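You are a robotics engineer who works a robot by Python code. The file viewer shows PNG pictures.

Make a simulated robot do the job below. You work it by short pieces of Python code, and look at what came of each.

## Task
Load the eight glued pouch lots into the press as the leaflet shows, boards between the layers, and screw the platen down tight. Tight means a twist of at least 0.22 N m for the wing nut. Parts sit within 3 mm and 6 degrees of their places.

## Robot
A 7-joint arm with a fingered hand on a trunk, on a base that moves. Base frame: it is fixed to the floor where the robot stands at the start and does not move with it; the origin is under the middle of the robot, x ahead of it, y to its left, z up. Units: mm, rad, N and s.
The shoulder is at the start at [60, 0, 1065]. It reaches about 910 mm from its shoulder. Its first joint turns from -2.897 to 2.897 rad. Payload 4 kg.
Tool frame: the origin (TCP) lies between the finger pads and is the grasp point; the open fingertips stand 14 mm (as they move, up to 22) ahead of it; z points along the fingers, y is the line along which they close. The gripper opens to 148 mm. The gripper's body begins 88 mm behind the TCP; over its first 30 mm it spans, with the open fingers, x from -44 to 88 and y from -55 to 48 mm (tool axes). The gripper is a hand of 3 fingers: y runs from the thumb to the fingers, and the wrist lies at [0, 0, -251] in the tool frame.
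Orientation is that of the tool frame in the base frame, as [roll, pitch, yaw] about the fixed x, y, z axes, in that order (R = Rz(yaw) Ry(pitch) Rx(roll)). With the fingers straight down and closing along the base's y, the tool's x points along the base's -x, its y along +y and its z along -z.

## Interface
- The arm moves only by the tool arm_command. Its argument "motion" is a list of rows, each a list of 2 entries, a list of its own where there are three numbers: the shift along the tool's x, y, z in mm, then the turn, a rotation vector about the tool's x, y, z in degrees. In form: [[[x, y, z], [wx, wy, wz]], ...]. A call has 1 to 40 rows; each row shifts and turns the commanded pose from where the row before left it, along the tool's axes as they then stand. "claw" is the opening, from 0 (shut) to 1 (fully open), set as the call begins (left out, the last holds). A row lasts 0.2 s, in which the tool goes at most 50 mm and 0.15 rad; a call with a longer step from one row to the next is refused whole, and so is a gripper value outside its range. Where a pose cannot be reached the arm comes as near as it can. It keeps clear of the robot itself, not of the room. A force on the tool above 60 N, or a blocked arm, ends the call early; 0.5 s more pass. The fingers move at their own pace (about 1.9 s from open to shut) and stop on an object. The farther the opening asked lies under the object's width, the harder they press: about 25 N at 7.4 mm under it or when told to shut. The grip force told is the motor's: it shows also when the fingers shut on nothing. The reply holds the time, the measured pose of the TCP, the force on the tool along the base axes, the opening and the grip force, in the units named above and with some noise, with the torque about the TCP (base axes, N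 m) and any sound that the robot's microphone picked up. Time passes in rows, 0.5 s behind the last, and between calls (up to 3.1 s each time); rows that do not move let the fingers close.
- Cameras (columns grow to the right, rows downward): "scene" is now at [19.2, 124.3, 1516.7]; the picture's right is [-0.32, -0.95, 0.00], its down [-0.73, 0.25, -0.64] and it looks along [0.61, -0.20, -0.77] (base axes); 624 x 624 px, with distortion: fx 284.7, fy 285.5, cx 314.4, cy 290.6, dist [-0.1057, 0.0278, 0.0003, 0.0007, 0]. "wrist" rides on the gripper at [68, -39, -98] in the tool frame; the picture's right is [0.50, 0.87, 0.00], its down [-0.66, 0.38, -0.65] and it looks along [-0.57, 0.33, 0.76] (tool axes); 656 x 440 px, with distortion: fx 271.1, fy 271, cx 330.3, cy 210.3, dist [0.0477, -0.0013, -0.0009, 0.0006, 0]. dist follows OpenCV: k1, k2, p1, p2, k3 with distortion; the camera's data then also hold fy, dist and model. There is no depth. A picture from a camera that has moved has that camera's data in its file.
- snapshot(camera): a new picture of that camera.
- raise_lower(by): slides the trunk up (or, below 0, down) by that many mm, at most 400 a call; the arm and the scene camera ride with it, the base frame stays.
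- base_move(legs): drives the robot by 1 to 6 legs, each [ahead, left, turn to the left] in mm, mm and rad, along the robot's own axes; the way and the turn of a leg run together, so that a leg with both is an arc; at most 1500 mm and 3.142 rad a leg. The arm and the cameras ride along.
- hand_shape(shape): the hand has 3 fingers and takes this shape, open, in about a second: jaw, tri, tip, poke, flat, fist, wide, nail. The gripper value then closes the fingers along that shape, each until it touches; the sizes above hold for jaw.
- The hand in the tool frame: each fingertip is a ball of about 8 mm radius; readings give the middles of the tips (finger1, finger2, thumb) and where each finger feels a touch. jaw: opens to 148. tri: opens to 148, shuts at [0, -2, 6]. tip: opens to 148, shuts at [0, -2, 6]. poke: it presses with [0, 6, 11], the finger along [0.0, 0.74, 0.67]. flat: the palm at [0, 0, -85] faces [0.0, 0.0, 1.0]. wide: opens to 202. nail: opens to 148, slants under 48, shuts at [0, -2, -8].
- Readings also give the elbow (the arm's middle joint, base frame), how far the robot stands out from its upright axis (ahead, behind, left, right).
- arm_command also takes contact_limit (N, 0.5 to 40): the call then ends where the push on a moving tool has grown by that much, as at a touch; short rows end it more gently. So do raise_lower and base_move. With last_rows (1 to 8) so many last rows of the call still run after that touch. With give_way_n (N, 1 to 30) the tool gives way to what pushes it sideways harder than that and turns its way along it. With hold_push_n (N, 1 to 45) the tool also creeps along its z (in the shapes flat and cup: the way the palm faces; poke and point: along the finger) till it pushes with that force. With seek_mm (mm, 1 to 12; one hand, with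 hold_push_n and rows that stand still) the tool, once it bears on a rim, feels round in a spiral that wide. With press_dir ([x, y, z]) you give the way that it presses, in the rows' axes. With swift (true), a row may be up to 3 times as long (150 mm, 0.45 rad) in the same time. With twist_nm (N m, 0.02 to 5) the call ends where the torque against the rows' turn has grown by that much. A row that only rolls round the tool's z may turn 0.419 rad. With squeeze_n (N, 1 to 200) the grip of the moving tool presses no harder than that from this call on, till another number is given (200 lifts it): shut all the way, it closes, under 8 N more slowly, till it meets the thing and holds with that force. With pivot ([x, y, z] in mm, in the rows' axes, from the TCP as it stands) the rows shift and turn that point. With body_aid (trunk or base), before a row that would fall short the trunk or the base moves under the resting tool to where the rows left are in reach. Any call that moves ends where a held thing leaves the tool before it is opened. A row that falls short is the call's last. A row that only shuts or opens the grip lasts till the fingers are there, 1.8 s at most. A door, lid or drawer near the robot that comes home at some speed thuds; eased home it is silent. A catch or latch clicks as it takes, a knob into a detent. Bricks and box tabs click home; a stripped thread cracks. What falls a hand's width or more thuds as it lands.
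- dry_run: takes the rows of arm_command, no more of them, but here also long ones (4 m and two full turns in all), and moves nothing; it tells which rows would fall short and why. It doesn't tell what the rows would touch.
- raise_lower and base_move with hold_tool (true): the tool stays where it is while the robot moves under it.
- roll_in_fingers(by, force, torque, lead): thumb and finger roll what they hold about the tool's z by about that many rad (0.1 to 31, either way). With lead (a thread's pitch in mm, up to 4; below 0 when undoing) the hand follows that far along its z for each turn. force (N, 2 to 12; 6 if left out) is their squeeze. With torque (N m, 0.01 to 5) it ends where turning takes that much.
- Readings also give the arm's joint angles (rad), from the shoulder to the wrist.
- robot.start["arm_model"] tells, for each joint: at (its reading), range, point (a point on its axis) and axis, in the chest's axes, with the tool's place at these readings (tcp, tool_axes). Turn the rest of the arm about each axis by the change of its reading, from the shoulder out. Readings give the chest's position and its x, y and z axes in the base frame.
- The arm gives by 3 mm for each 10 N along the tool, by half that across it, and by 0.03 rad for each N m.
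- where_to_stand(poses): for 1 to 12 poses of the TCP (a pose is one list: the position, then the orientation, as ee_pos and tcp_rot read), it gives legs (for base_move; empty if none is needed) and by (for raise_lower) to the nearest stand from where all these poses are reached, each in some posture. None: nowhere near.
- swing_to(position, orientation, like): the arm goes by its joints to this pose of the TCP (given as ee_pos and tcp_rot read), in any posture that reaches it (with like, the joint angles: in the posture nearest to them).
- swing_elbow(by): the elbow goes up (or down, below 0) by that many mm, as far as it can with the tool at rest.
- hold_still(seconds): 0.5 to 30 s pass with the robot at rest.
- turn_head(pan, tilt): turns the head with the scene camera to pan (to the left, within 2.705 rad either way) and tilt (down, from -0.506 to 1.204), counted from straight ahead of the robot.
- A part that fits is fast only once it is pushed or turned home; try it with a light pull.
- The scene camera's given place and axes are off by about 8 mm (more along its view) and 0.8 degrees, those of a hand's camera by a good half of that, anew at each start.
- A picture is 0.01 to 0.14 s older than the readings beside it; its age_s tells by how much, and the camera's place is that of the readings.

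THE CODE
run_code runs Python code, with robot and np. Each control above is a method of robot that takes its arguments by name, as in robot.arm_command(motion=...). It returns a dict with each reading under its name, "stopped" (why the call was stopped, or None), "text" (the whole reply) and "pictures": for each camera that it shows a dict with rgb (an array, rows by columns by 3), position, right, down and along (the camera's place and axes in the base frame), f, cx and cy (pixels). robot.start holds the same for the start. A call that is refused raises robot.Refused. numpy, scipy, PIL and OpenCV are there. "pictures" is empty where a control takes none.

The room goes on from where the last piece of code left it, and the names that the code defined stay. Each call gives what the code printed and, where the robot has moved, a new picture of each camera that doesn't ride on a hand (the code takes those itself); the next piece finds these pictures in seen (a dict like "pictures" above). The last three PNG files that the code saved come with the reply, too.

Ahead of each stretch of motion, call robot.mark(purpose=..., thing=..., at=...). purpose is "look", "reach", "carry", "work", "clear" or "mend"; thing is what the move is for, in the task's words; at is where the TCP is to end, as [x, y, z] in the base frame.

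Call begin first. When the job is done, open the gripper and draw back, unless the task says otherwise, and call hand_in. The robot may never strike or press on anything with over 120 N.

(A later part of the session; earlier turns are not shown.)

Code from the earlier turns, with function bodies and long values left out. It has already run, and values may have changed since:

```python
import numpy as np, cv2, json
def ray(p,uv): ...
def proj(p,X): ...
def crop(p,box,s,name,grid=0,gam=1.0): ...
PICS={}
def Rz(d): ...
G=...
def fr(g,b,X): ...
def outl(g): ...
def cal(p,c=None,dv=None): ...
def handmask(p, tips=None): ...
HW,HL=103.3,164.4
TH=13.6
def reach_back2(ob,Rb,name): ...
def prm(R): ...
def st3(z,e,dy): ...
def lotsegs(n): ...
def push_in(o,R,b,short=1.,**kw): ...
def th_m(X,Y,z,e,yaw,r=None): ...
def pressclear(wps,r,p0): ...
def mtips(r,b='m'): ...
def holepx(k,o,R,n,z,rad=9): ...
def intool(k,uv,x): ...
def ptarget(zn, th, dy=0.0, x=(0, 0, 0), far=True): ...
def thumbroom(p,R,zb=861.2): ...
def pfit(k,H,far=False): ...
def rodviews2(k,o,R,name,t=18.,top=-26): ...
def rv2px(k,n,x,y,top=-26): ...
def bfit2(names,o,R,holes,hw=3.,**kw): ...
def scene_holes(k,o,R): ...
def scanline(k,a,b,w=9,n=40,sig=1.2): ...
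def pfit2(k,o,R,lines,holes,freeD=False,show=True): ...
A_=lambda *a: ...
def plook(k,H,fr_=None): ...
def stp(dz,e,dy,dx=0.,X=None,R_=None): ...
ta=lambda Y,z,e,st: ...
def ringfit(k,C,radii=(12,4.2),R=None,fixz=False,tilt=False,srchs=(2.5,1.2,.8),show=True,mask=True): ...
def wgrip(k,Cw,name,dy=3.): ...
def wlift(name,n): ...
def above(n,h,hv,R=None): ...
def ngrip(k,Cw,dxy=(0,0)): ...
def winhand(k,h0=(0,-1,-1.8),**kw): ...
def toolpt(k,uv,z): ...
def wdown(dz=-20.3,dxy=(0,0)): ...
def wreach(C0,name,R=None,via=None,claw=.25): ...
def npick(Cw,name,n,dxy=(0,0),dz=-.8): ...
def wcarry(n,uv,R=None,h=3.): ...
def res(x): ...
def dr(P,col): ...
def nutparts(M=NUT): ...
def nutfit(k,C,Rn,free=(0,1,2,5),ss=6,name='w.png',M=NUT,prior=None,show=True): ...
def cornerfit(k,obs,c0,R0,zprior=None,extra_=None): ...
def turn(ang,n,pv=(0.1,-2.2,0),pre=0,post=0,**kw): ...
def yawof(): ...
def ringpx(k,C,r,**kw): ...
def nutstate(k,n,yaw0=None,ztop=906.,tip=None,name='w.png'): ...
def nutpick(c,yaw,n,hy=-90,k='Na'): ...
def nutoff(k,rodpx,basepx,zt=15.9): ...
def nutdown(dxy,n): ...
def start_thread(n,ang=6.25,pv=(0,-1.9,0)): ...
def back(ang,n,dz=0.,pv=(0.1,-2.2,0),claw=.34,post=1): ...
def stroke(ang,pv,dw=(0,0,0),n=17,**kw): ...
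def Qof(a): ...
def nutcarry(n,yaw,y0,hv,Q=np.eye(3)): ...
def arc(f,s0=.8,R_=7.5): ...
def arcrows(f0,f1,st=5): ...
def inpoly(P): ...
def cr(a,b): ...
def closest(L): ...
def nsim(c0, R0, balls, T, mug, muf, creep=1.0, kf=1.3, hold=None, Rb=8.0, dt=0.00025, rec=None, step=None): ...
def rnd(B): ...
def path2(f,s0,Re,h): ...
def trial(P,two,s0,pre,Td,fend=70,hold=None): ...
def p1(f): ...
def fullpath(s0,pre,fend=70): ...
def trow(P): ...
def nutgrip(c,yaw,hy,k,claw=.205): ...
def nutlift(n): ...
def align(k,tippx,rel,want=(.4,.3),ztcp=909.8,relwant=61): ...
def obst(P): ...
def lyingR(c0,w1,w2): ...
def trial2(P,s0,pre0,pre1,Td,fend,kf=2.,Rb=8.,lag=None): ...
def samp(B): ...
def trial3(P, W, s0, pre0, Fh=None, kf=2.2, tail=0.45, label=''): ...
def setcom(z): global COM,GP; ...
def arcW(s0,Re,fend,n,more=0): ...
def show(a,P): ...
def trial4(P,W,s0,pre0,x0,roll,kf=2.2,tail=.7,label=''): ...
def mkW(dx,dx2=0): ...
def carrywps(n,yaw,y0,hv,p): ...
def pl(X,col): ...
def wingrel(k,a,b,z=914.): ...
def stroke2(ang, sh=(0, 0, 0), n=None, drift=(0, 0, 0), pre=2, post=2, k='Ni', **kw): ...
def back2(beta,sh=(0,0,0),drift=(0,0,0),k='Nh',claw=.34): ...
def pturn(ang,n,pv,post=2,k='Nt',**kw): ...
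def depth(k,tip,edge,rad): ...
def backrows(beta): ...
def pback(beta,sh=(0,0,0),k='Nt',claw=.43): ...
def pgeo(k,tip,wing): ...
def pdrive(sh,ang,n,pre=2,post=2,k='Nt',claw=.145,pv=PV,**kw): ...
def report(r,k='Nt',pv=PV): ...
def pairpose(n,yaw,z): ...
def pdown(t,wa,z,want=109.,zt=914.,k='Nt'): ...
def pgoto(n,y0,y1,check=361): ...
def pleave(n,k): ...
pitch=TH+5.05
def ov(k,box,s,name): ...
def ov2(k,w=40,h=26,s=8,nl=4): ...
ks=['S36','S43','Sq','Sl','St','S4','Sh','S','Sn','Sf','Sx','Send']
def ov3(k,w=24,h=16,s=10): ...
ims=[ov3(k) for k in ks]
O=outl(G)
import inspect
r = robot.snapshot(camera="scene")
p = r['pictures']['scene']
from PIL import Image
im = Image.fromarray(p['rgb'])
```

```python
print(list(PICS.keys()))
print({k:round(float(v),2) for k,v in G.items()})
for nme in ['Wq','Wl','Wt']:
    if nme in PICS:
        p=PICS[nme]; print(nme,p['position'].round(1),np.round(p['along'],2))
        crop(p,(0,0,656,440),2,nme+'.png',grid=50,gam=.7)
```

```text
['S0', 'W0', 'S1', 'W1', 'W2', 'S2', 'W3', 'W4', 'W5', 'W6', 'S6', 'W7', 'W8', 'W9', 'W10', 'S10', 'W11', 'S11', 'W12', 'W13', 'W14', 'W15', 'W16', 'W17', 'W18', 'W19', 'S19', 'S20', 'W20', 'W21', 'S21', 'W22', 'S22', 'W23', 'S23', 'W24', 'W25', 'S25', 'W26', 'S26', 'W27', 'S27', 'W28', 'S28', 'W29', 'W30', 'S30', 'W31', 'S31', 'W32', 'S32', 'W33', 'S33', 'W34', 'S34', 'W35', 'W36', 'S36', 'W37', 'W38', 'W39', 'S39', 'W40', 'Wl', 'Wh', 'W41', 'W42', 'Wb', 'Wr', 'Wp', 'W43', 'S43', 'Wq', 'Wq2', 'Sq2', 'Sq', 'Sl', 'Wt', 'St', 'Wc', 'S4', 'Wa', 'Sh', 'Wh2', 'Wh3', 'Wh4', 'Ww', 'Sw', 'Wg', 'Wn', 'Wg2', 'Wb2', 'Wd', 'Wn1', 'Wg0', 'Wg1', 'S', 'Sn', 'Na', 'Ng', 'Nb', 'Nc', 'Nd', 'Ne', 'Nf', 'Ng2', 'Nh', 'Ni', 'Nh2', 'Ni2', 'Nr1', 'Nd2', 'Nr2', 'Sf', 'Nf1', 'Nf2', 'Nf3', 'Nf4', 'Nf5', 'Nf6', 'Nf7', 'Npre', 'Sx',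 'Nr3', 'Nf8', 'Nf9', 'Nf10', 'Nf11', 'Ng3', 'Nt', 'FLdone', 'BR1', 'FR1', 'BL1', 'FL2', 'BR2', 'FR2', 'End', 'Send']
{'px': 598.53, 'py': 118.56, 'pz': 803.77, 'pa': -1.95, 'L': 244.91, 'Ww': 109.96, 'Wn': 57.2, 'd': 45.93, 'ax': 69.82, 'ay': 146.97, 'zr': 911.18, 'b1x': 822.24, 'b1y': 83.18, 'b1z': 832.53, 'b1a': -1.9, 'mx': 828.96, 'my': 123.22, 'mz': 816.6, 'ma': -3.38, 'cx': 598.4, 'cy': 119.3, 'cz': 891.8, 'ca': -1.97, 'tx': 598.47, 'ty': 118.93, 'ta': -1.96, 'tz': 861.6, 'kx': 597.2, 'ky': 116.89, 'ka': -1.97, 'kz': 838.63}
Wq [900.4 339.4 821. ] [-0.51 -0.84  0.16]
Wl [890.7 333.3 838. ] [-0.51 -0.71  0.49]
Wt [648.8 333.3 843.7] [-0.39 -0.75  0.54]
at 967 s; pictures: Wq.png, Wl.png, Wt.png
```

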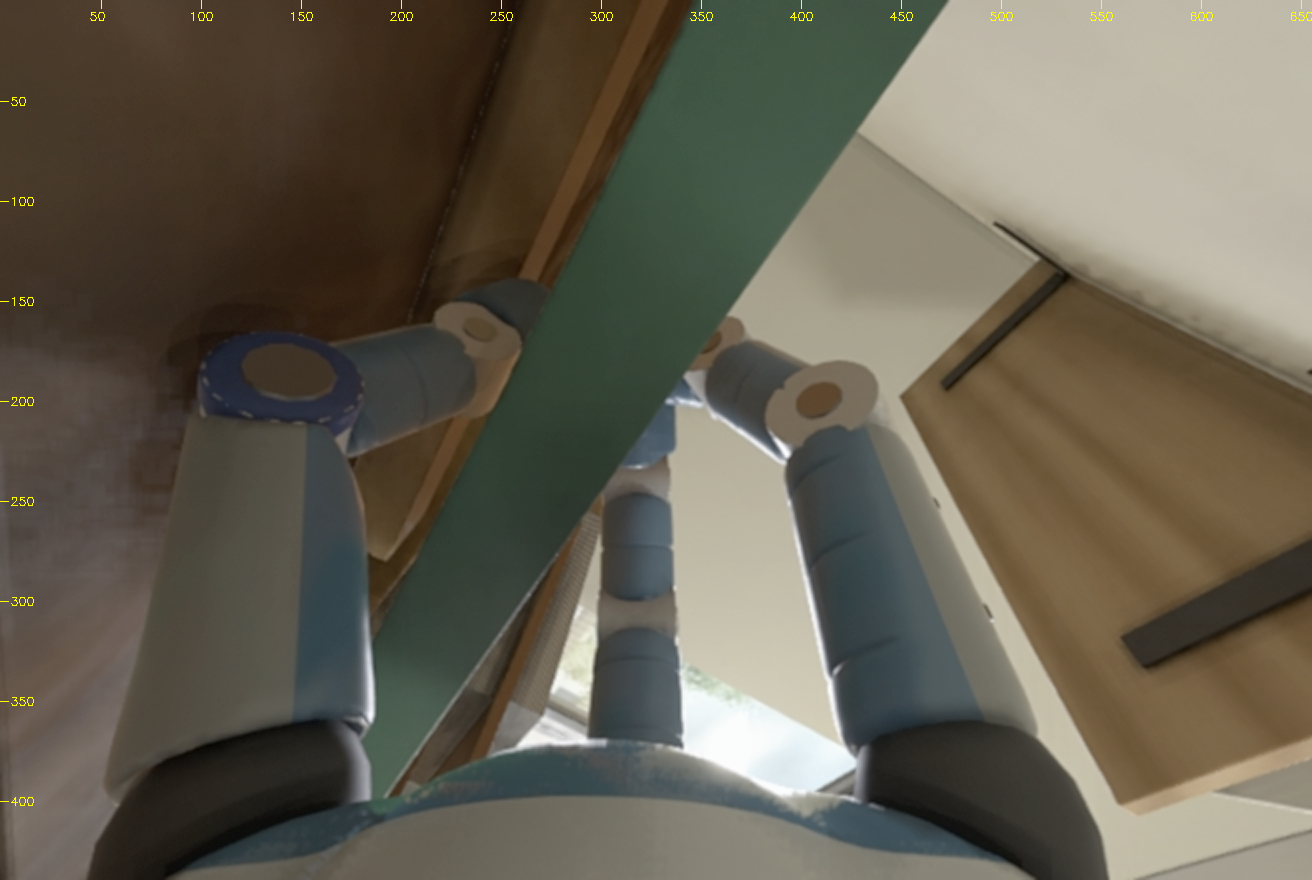

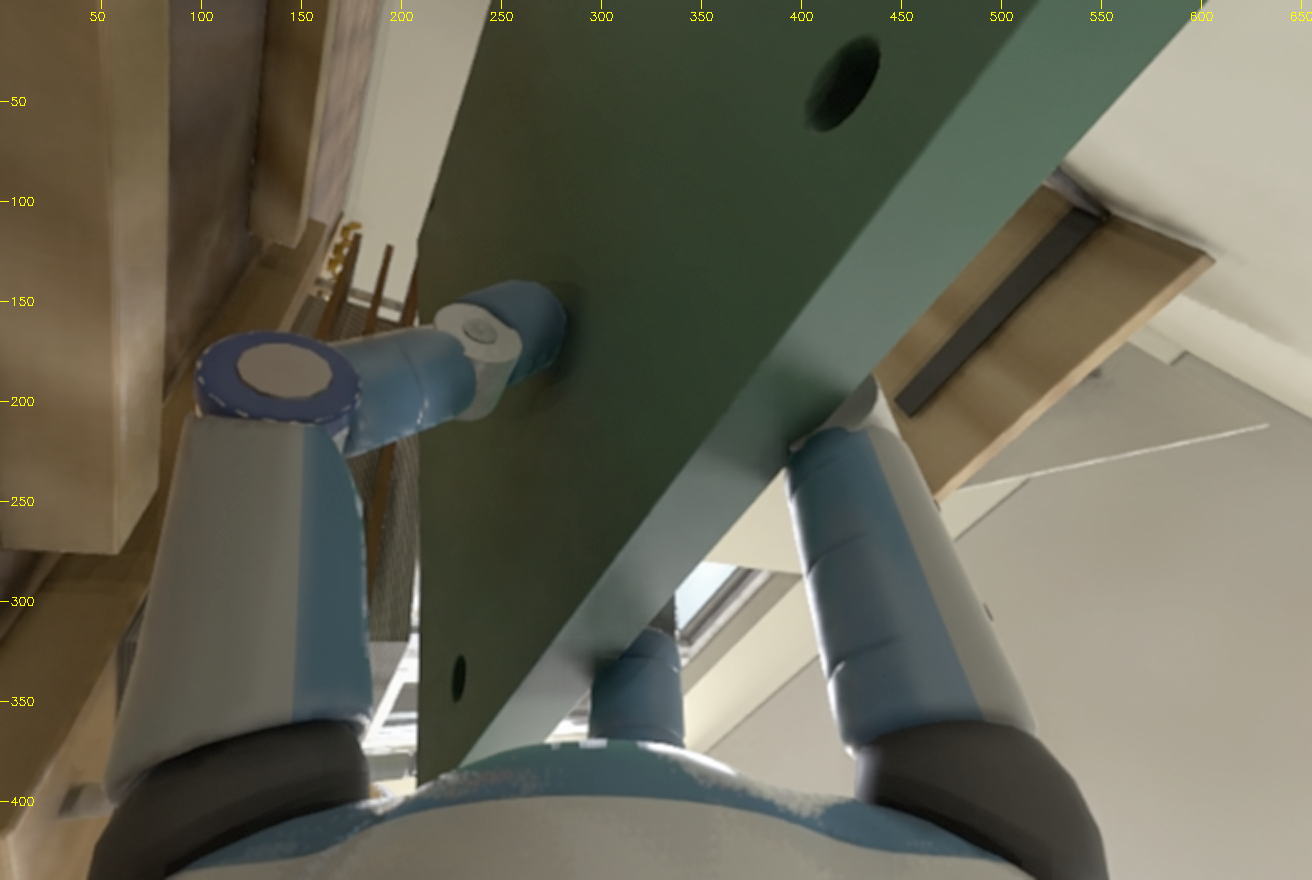

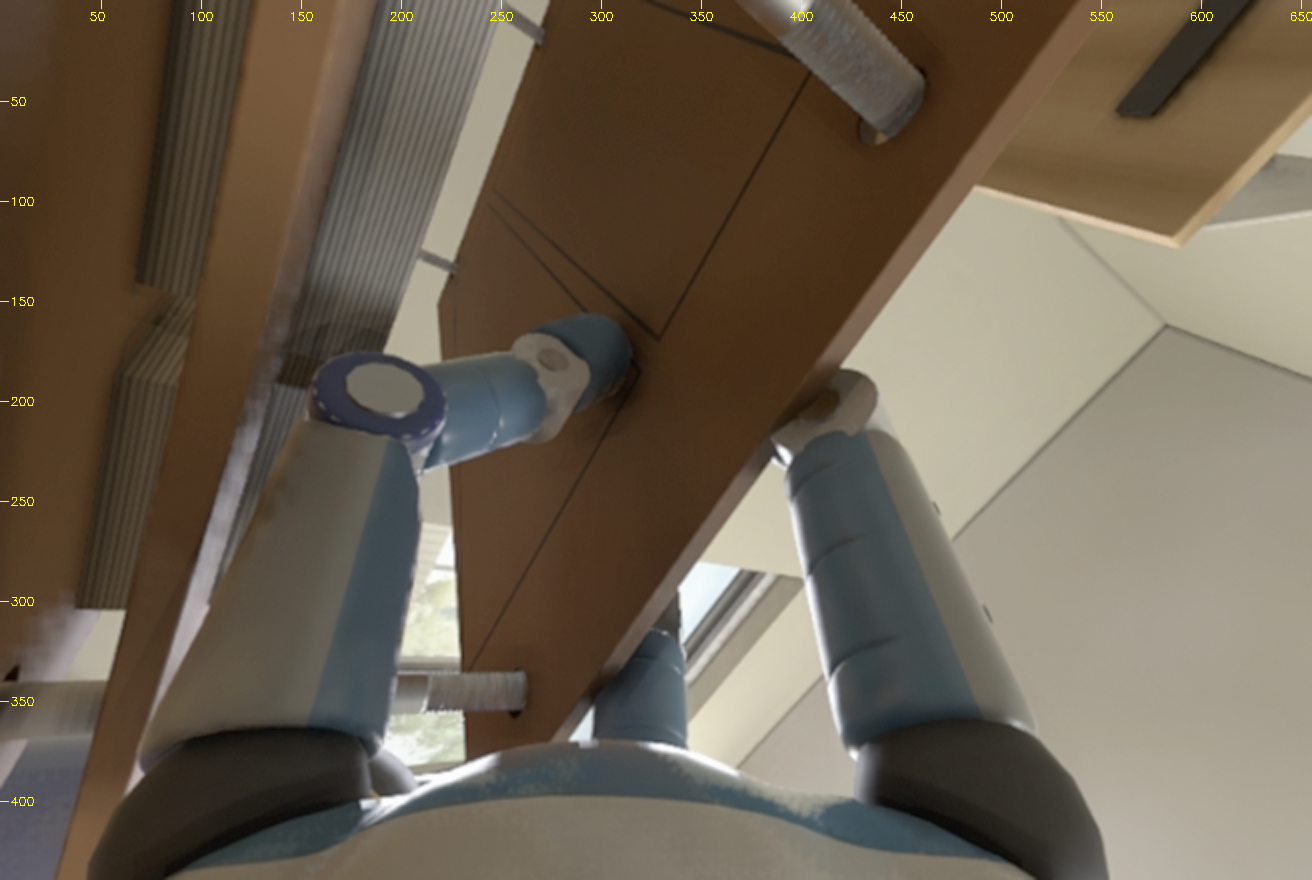

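```python
print(pitch,TH)
def ov(name,box,s,out,layers=(0,1,2,3),gam=.6):
    p=cal(PICS[name]); c=crop(p,box,s,None,gam=gam)
    O=outl(G)
    cols=[(255,0,0),(0,255,0),(0,160,255),(255,255,0)]
    for L in layers:
        for b in (O[:4],O[4:]):
            for i in range(4):
                A=fr(G,'p',b[i]+[0,0,L*pitch]);B=fr(G,'p',b[i]+[0,0,L*pitch+TH])
                if (A-p['position'])@p['along']<15: continue
                uv=proj(p,np.linspace(A,B,5))
                q=((uv-box[:2]+.5)*s).astype(int)
                if np.abs(q).max()>5000: continue
                for u in q: cv2.circle(c,tuple(int(t) for t in u),2,cols[L],-1)
    Image.fromarray(c).save(out)
ov('Wt',(0,60,260,400),4,'o1.png',layers=(0,1,2))
ov('W35',(0,0,656,440),2,'o2.png',layers=(0,))
ov('Send',(170,300,370,400),7,'o3.png')
```

```text
18.65 13.6
at 967 s; pictures: o1.png, o2.png, o3.png
```

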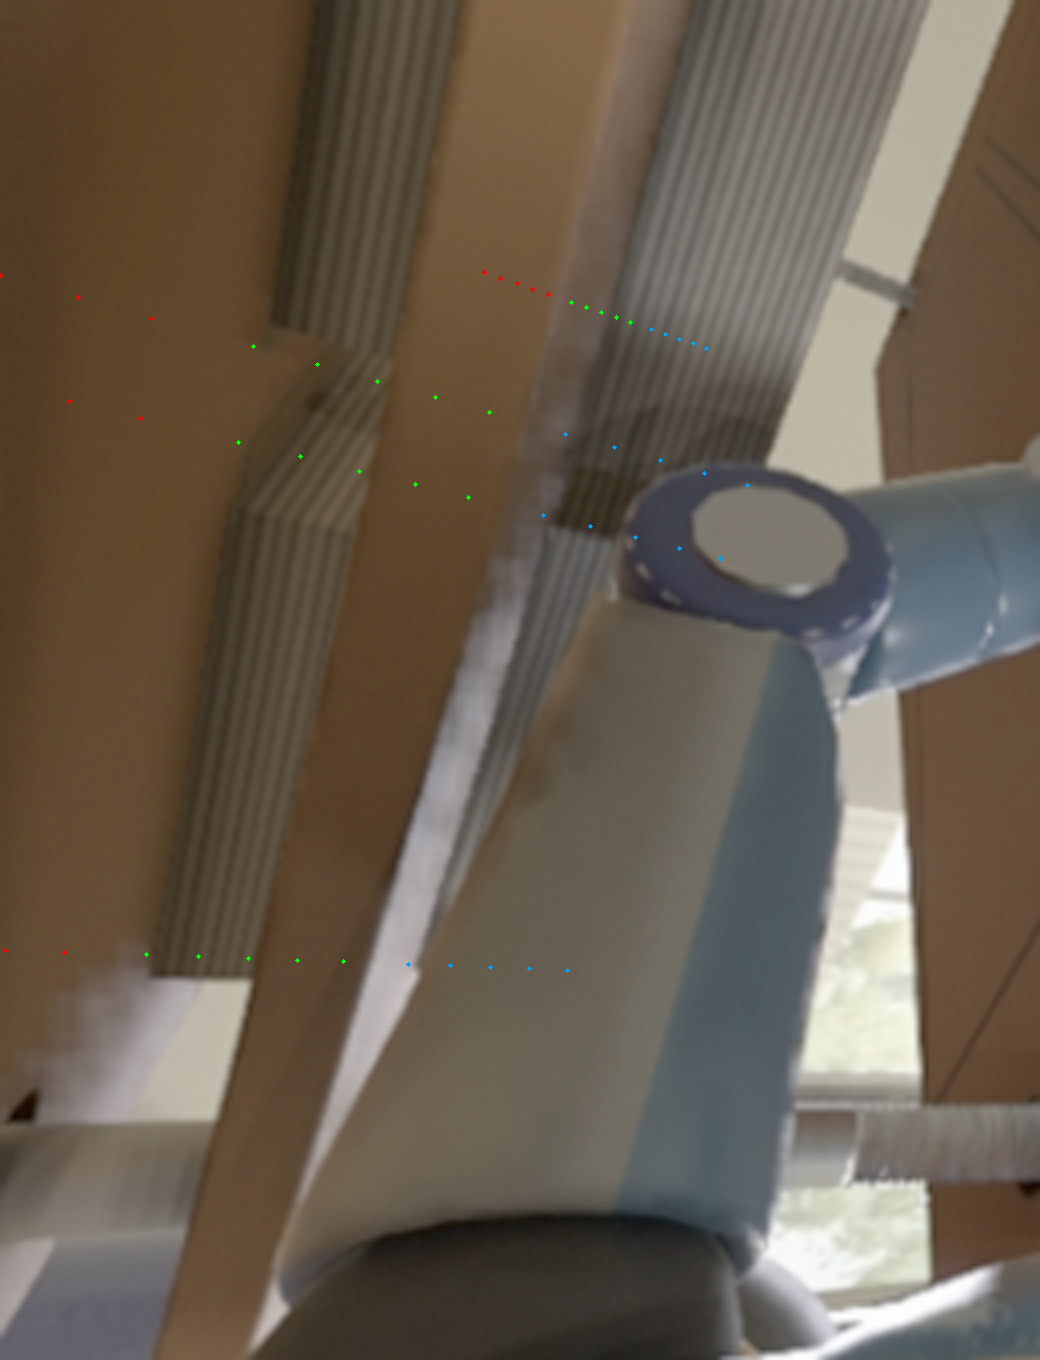

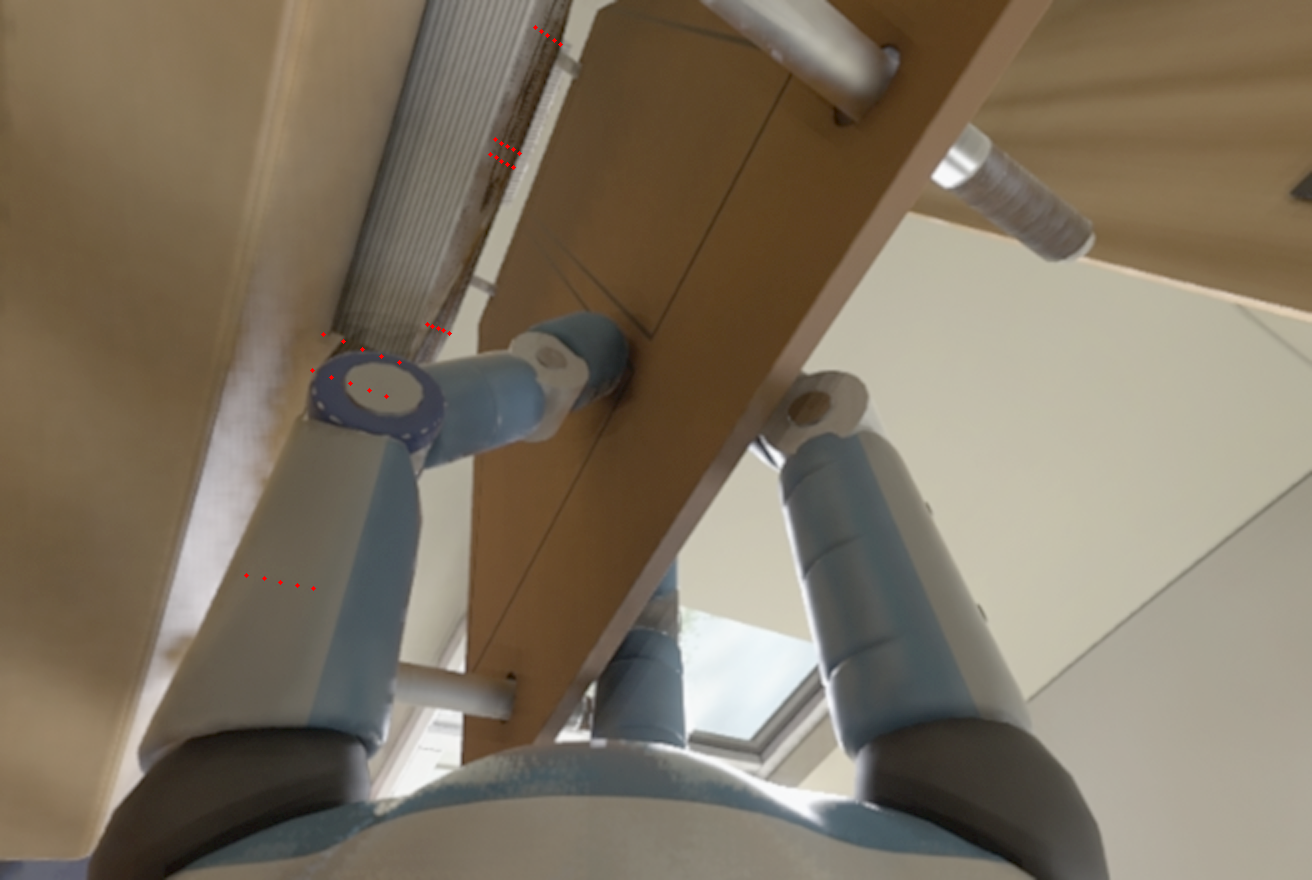

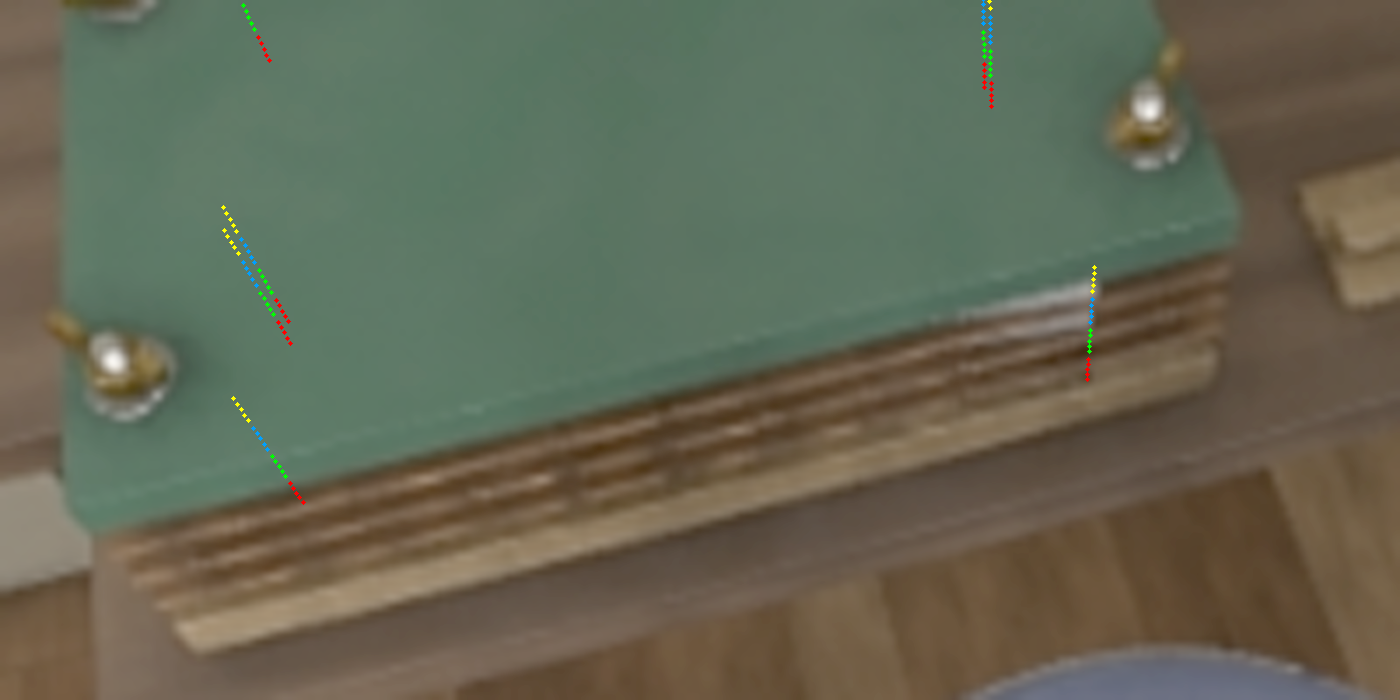

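```python
p=cal(PICS['Wt'])
O=outl(G); print(O.round(1))
org=np.array([G['px'],G['py'],G['pz']]);Rp=Rz(G['pa'])
def onend(p,uv,yend):
    d=ray(p,uv) if True else None
    d=np.array(d).reshape(-1,3)[-1]
    o=(p['position']-org)@Rp; dd=d@Rp
    t=(yend-o[1])/dd[1]; return o+t*dd
for nme,c in {'L2 back inner':(272,322),'L2 front inner':(243,510),'L2 front outer':(152,975),'L3 back inner':(585,465),'L3 front inner':(548,522),'L3 front outer':(420,968)}.items():
    uv=np.array([c[0]/4-.5,c[1]/4+60-.5])
    print(nme,[onend(p,uv,G['L']/2+dy).round(1) for dy in (-2,0,2)])
```

```text
[[  17.3 -122.5    0. ]
 [  74.5 -122.5    0. ]
 [ 100.9  122.5    0. ]
 [  -9.   122.5    0. ]
 [ -17.3  122.5   -0. ]
 [ -74.5  122.5   -0. ]
 [-100.9 -122.5   -0. ]
 [   9.  -122.5   -0. ]]
L2 back inner [array([ -7.7, 120.5,  18.9]), array([ -6.6, 122.5,  19.4]), array([ -5.6, 124.5,  19.8])]
L2 front inner [array([-24.7, 120.5,  19. ]), array([-23.3, 122.5,  19.5]), array([-22. , 124.5,  19.9])]
L2 front outer [array([-79.7, 120.5,  18.8]), array([-77.3, 122.5,  19.3]), array([-74.8, 124.5,  19.7])]
L3 back inner [array([-12.5, 120.5,  39. ]), array([-11.4, 122.5,  39.1]), array([-10.3, 124.5,  39.2])]
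L3 front inner [array([-19.1, 120.5,  37.7]), array([-17.9, 122.5,  37.8]), array([-16.6, 124.5,  37.8])]
L3 front outer [array([-77.4, 120.5,  38.2]), array([-75. , 122.5,  38.3]), array([-72.7, 124.5,  38.4])]
at 967 s; pictures: none, as the robot has not moved
```

Request:
hand_in()

```text
Handed in.
```

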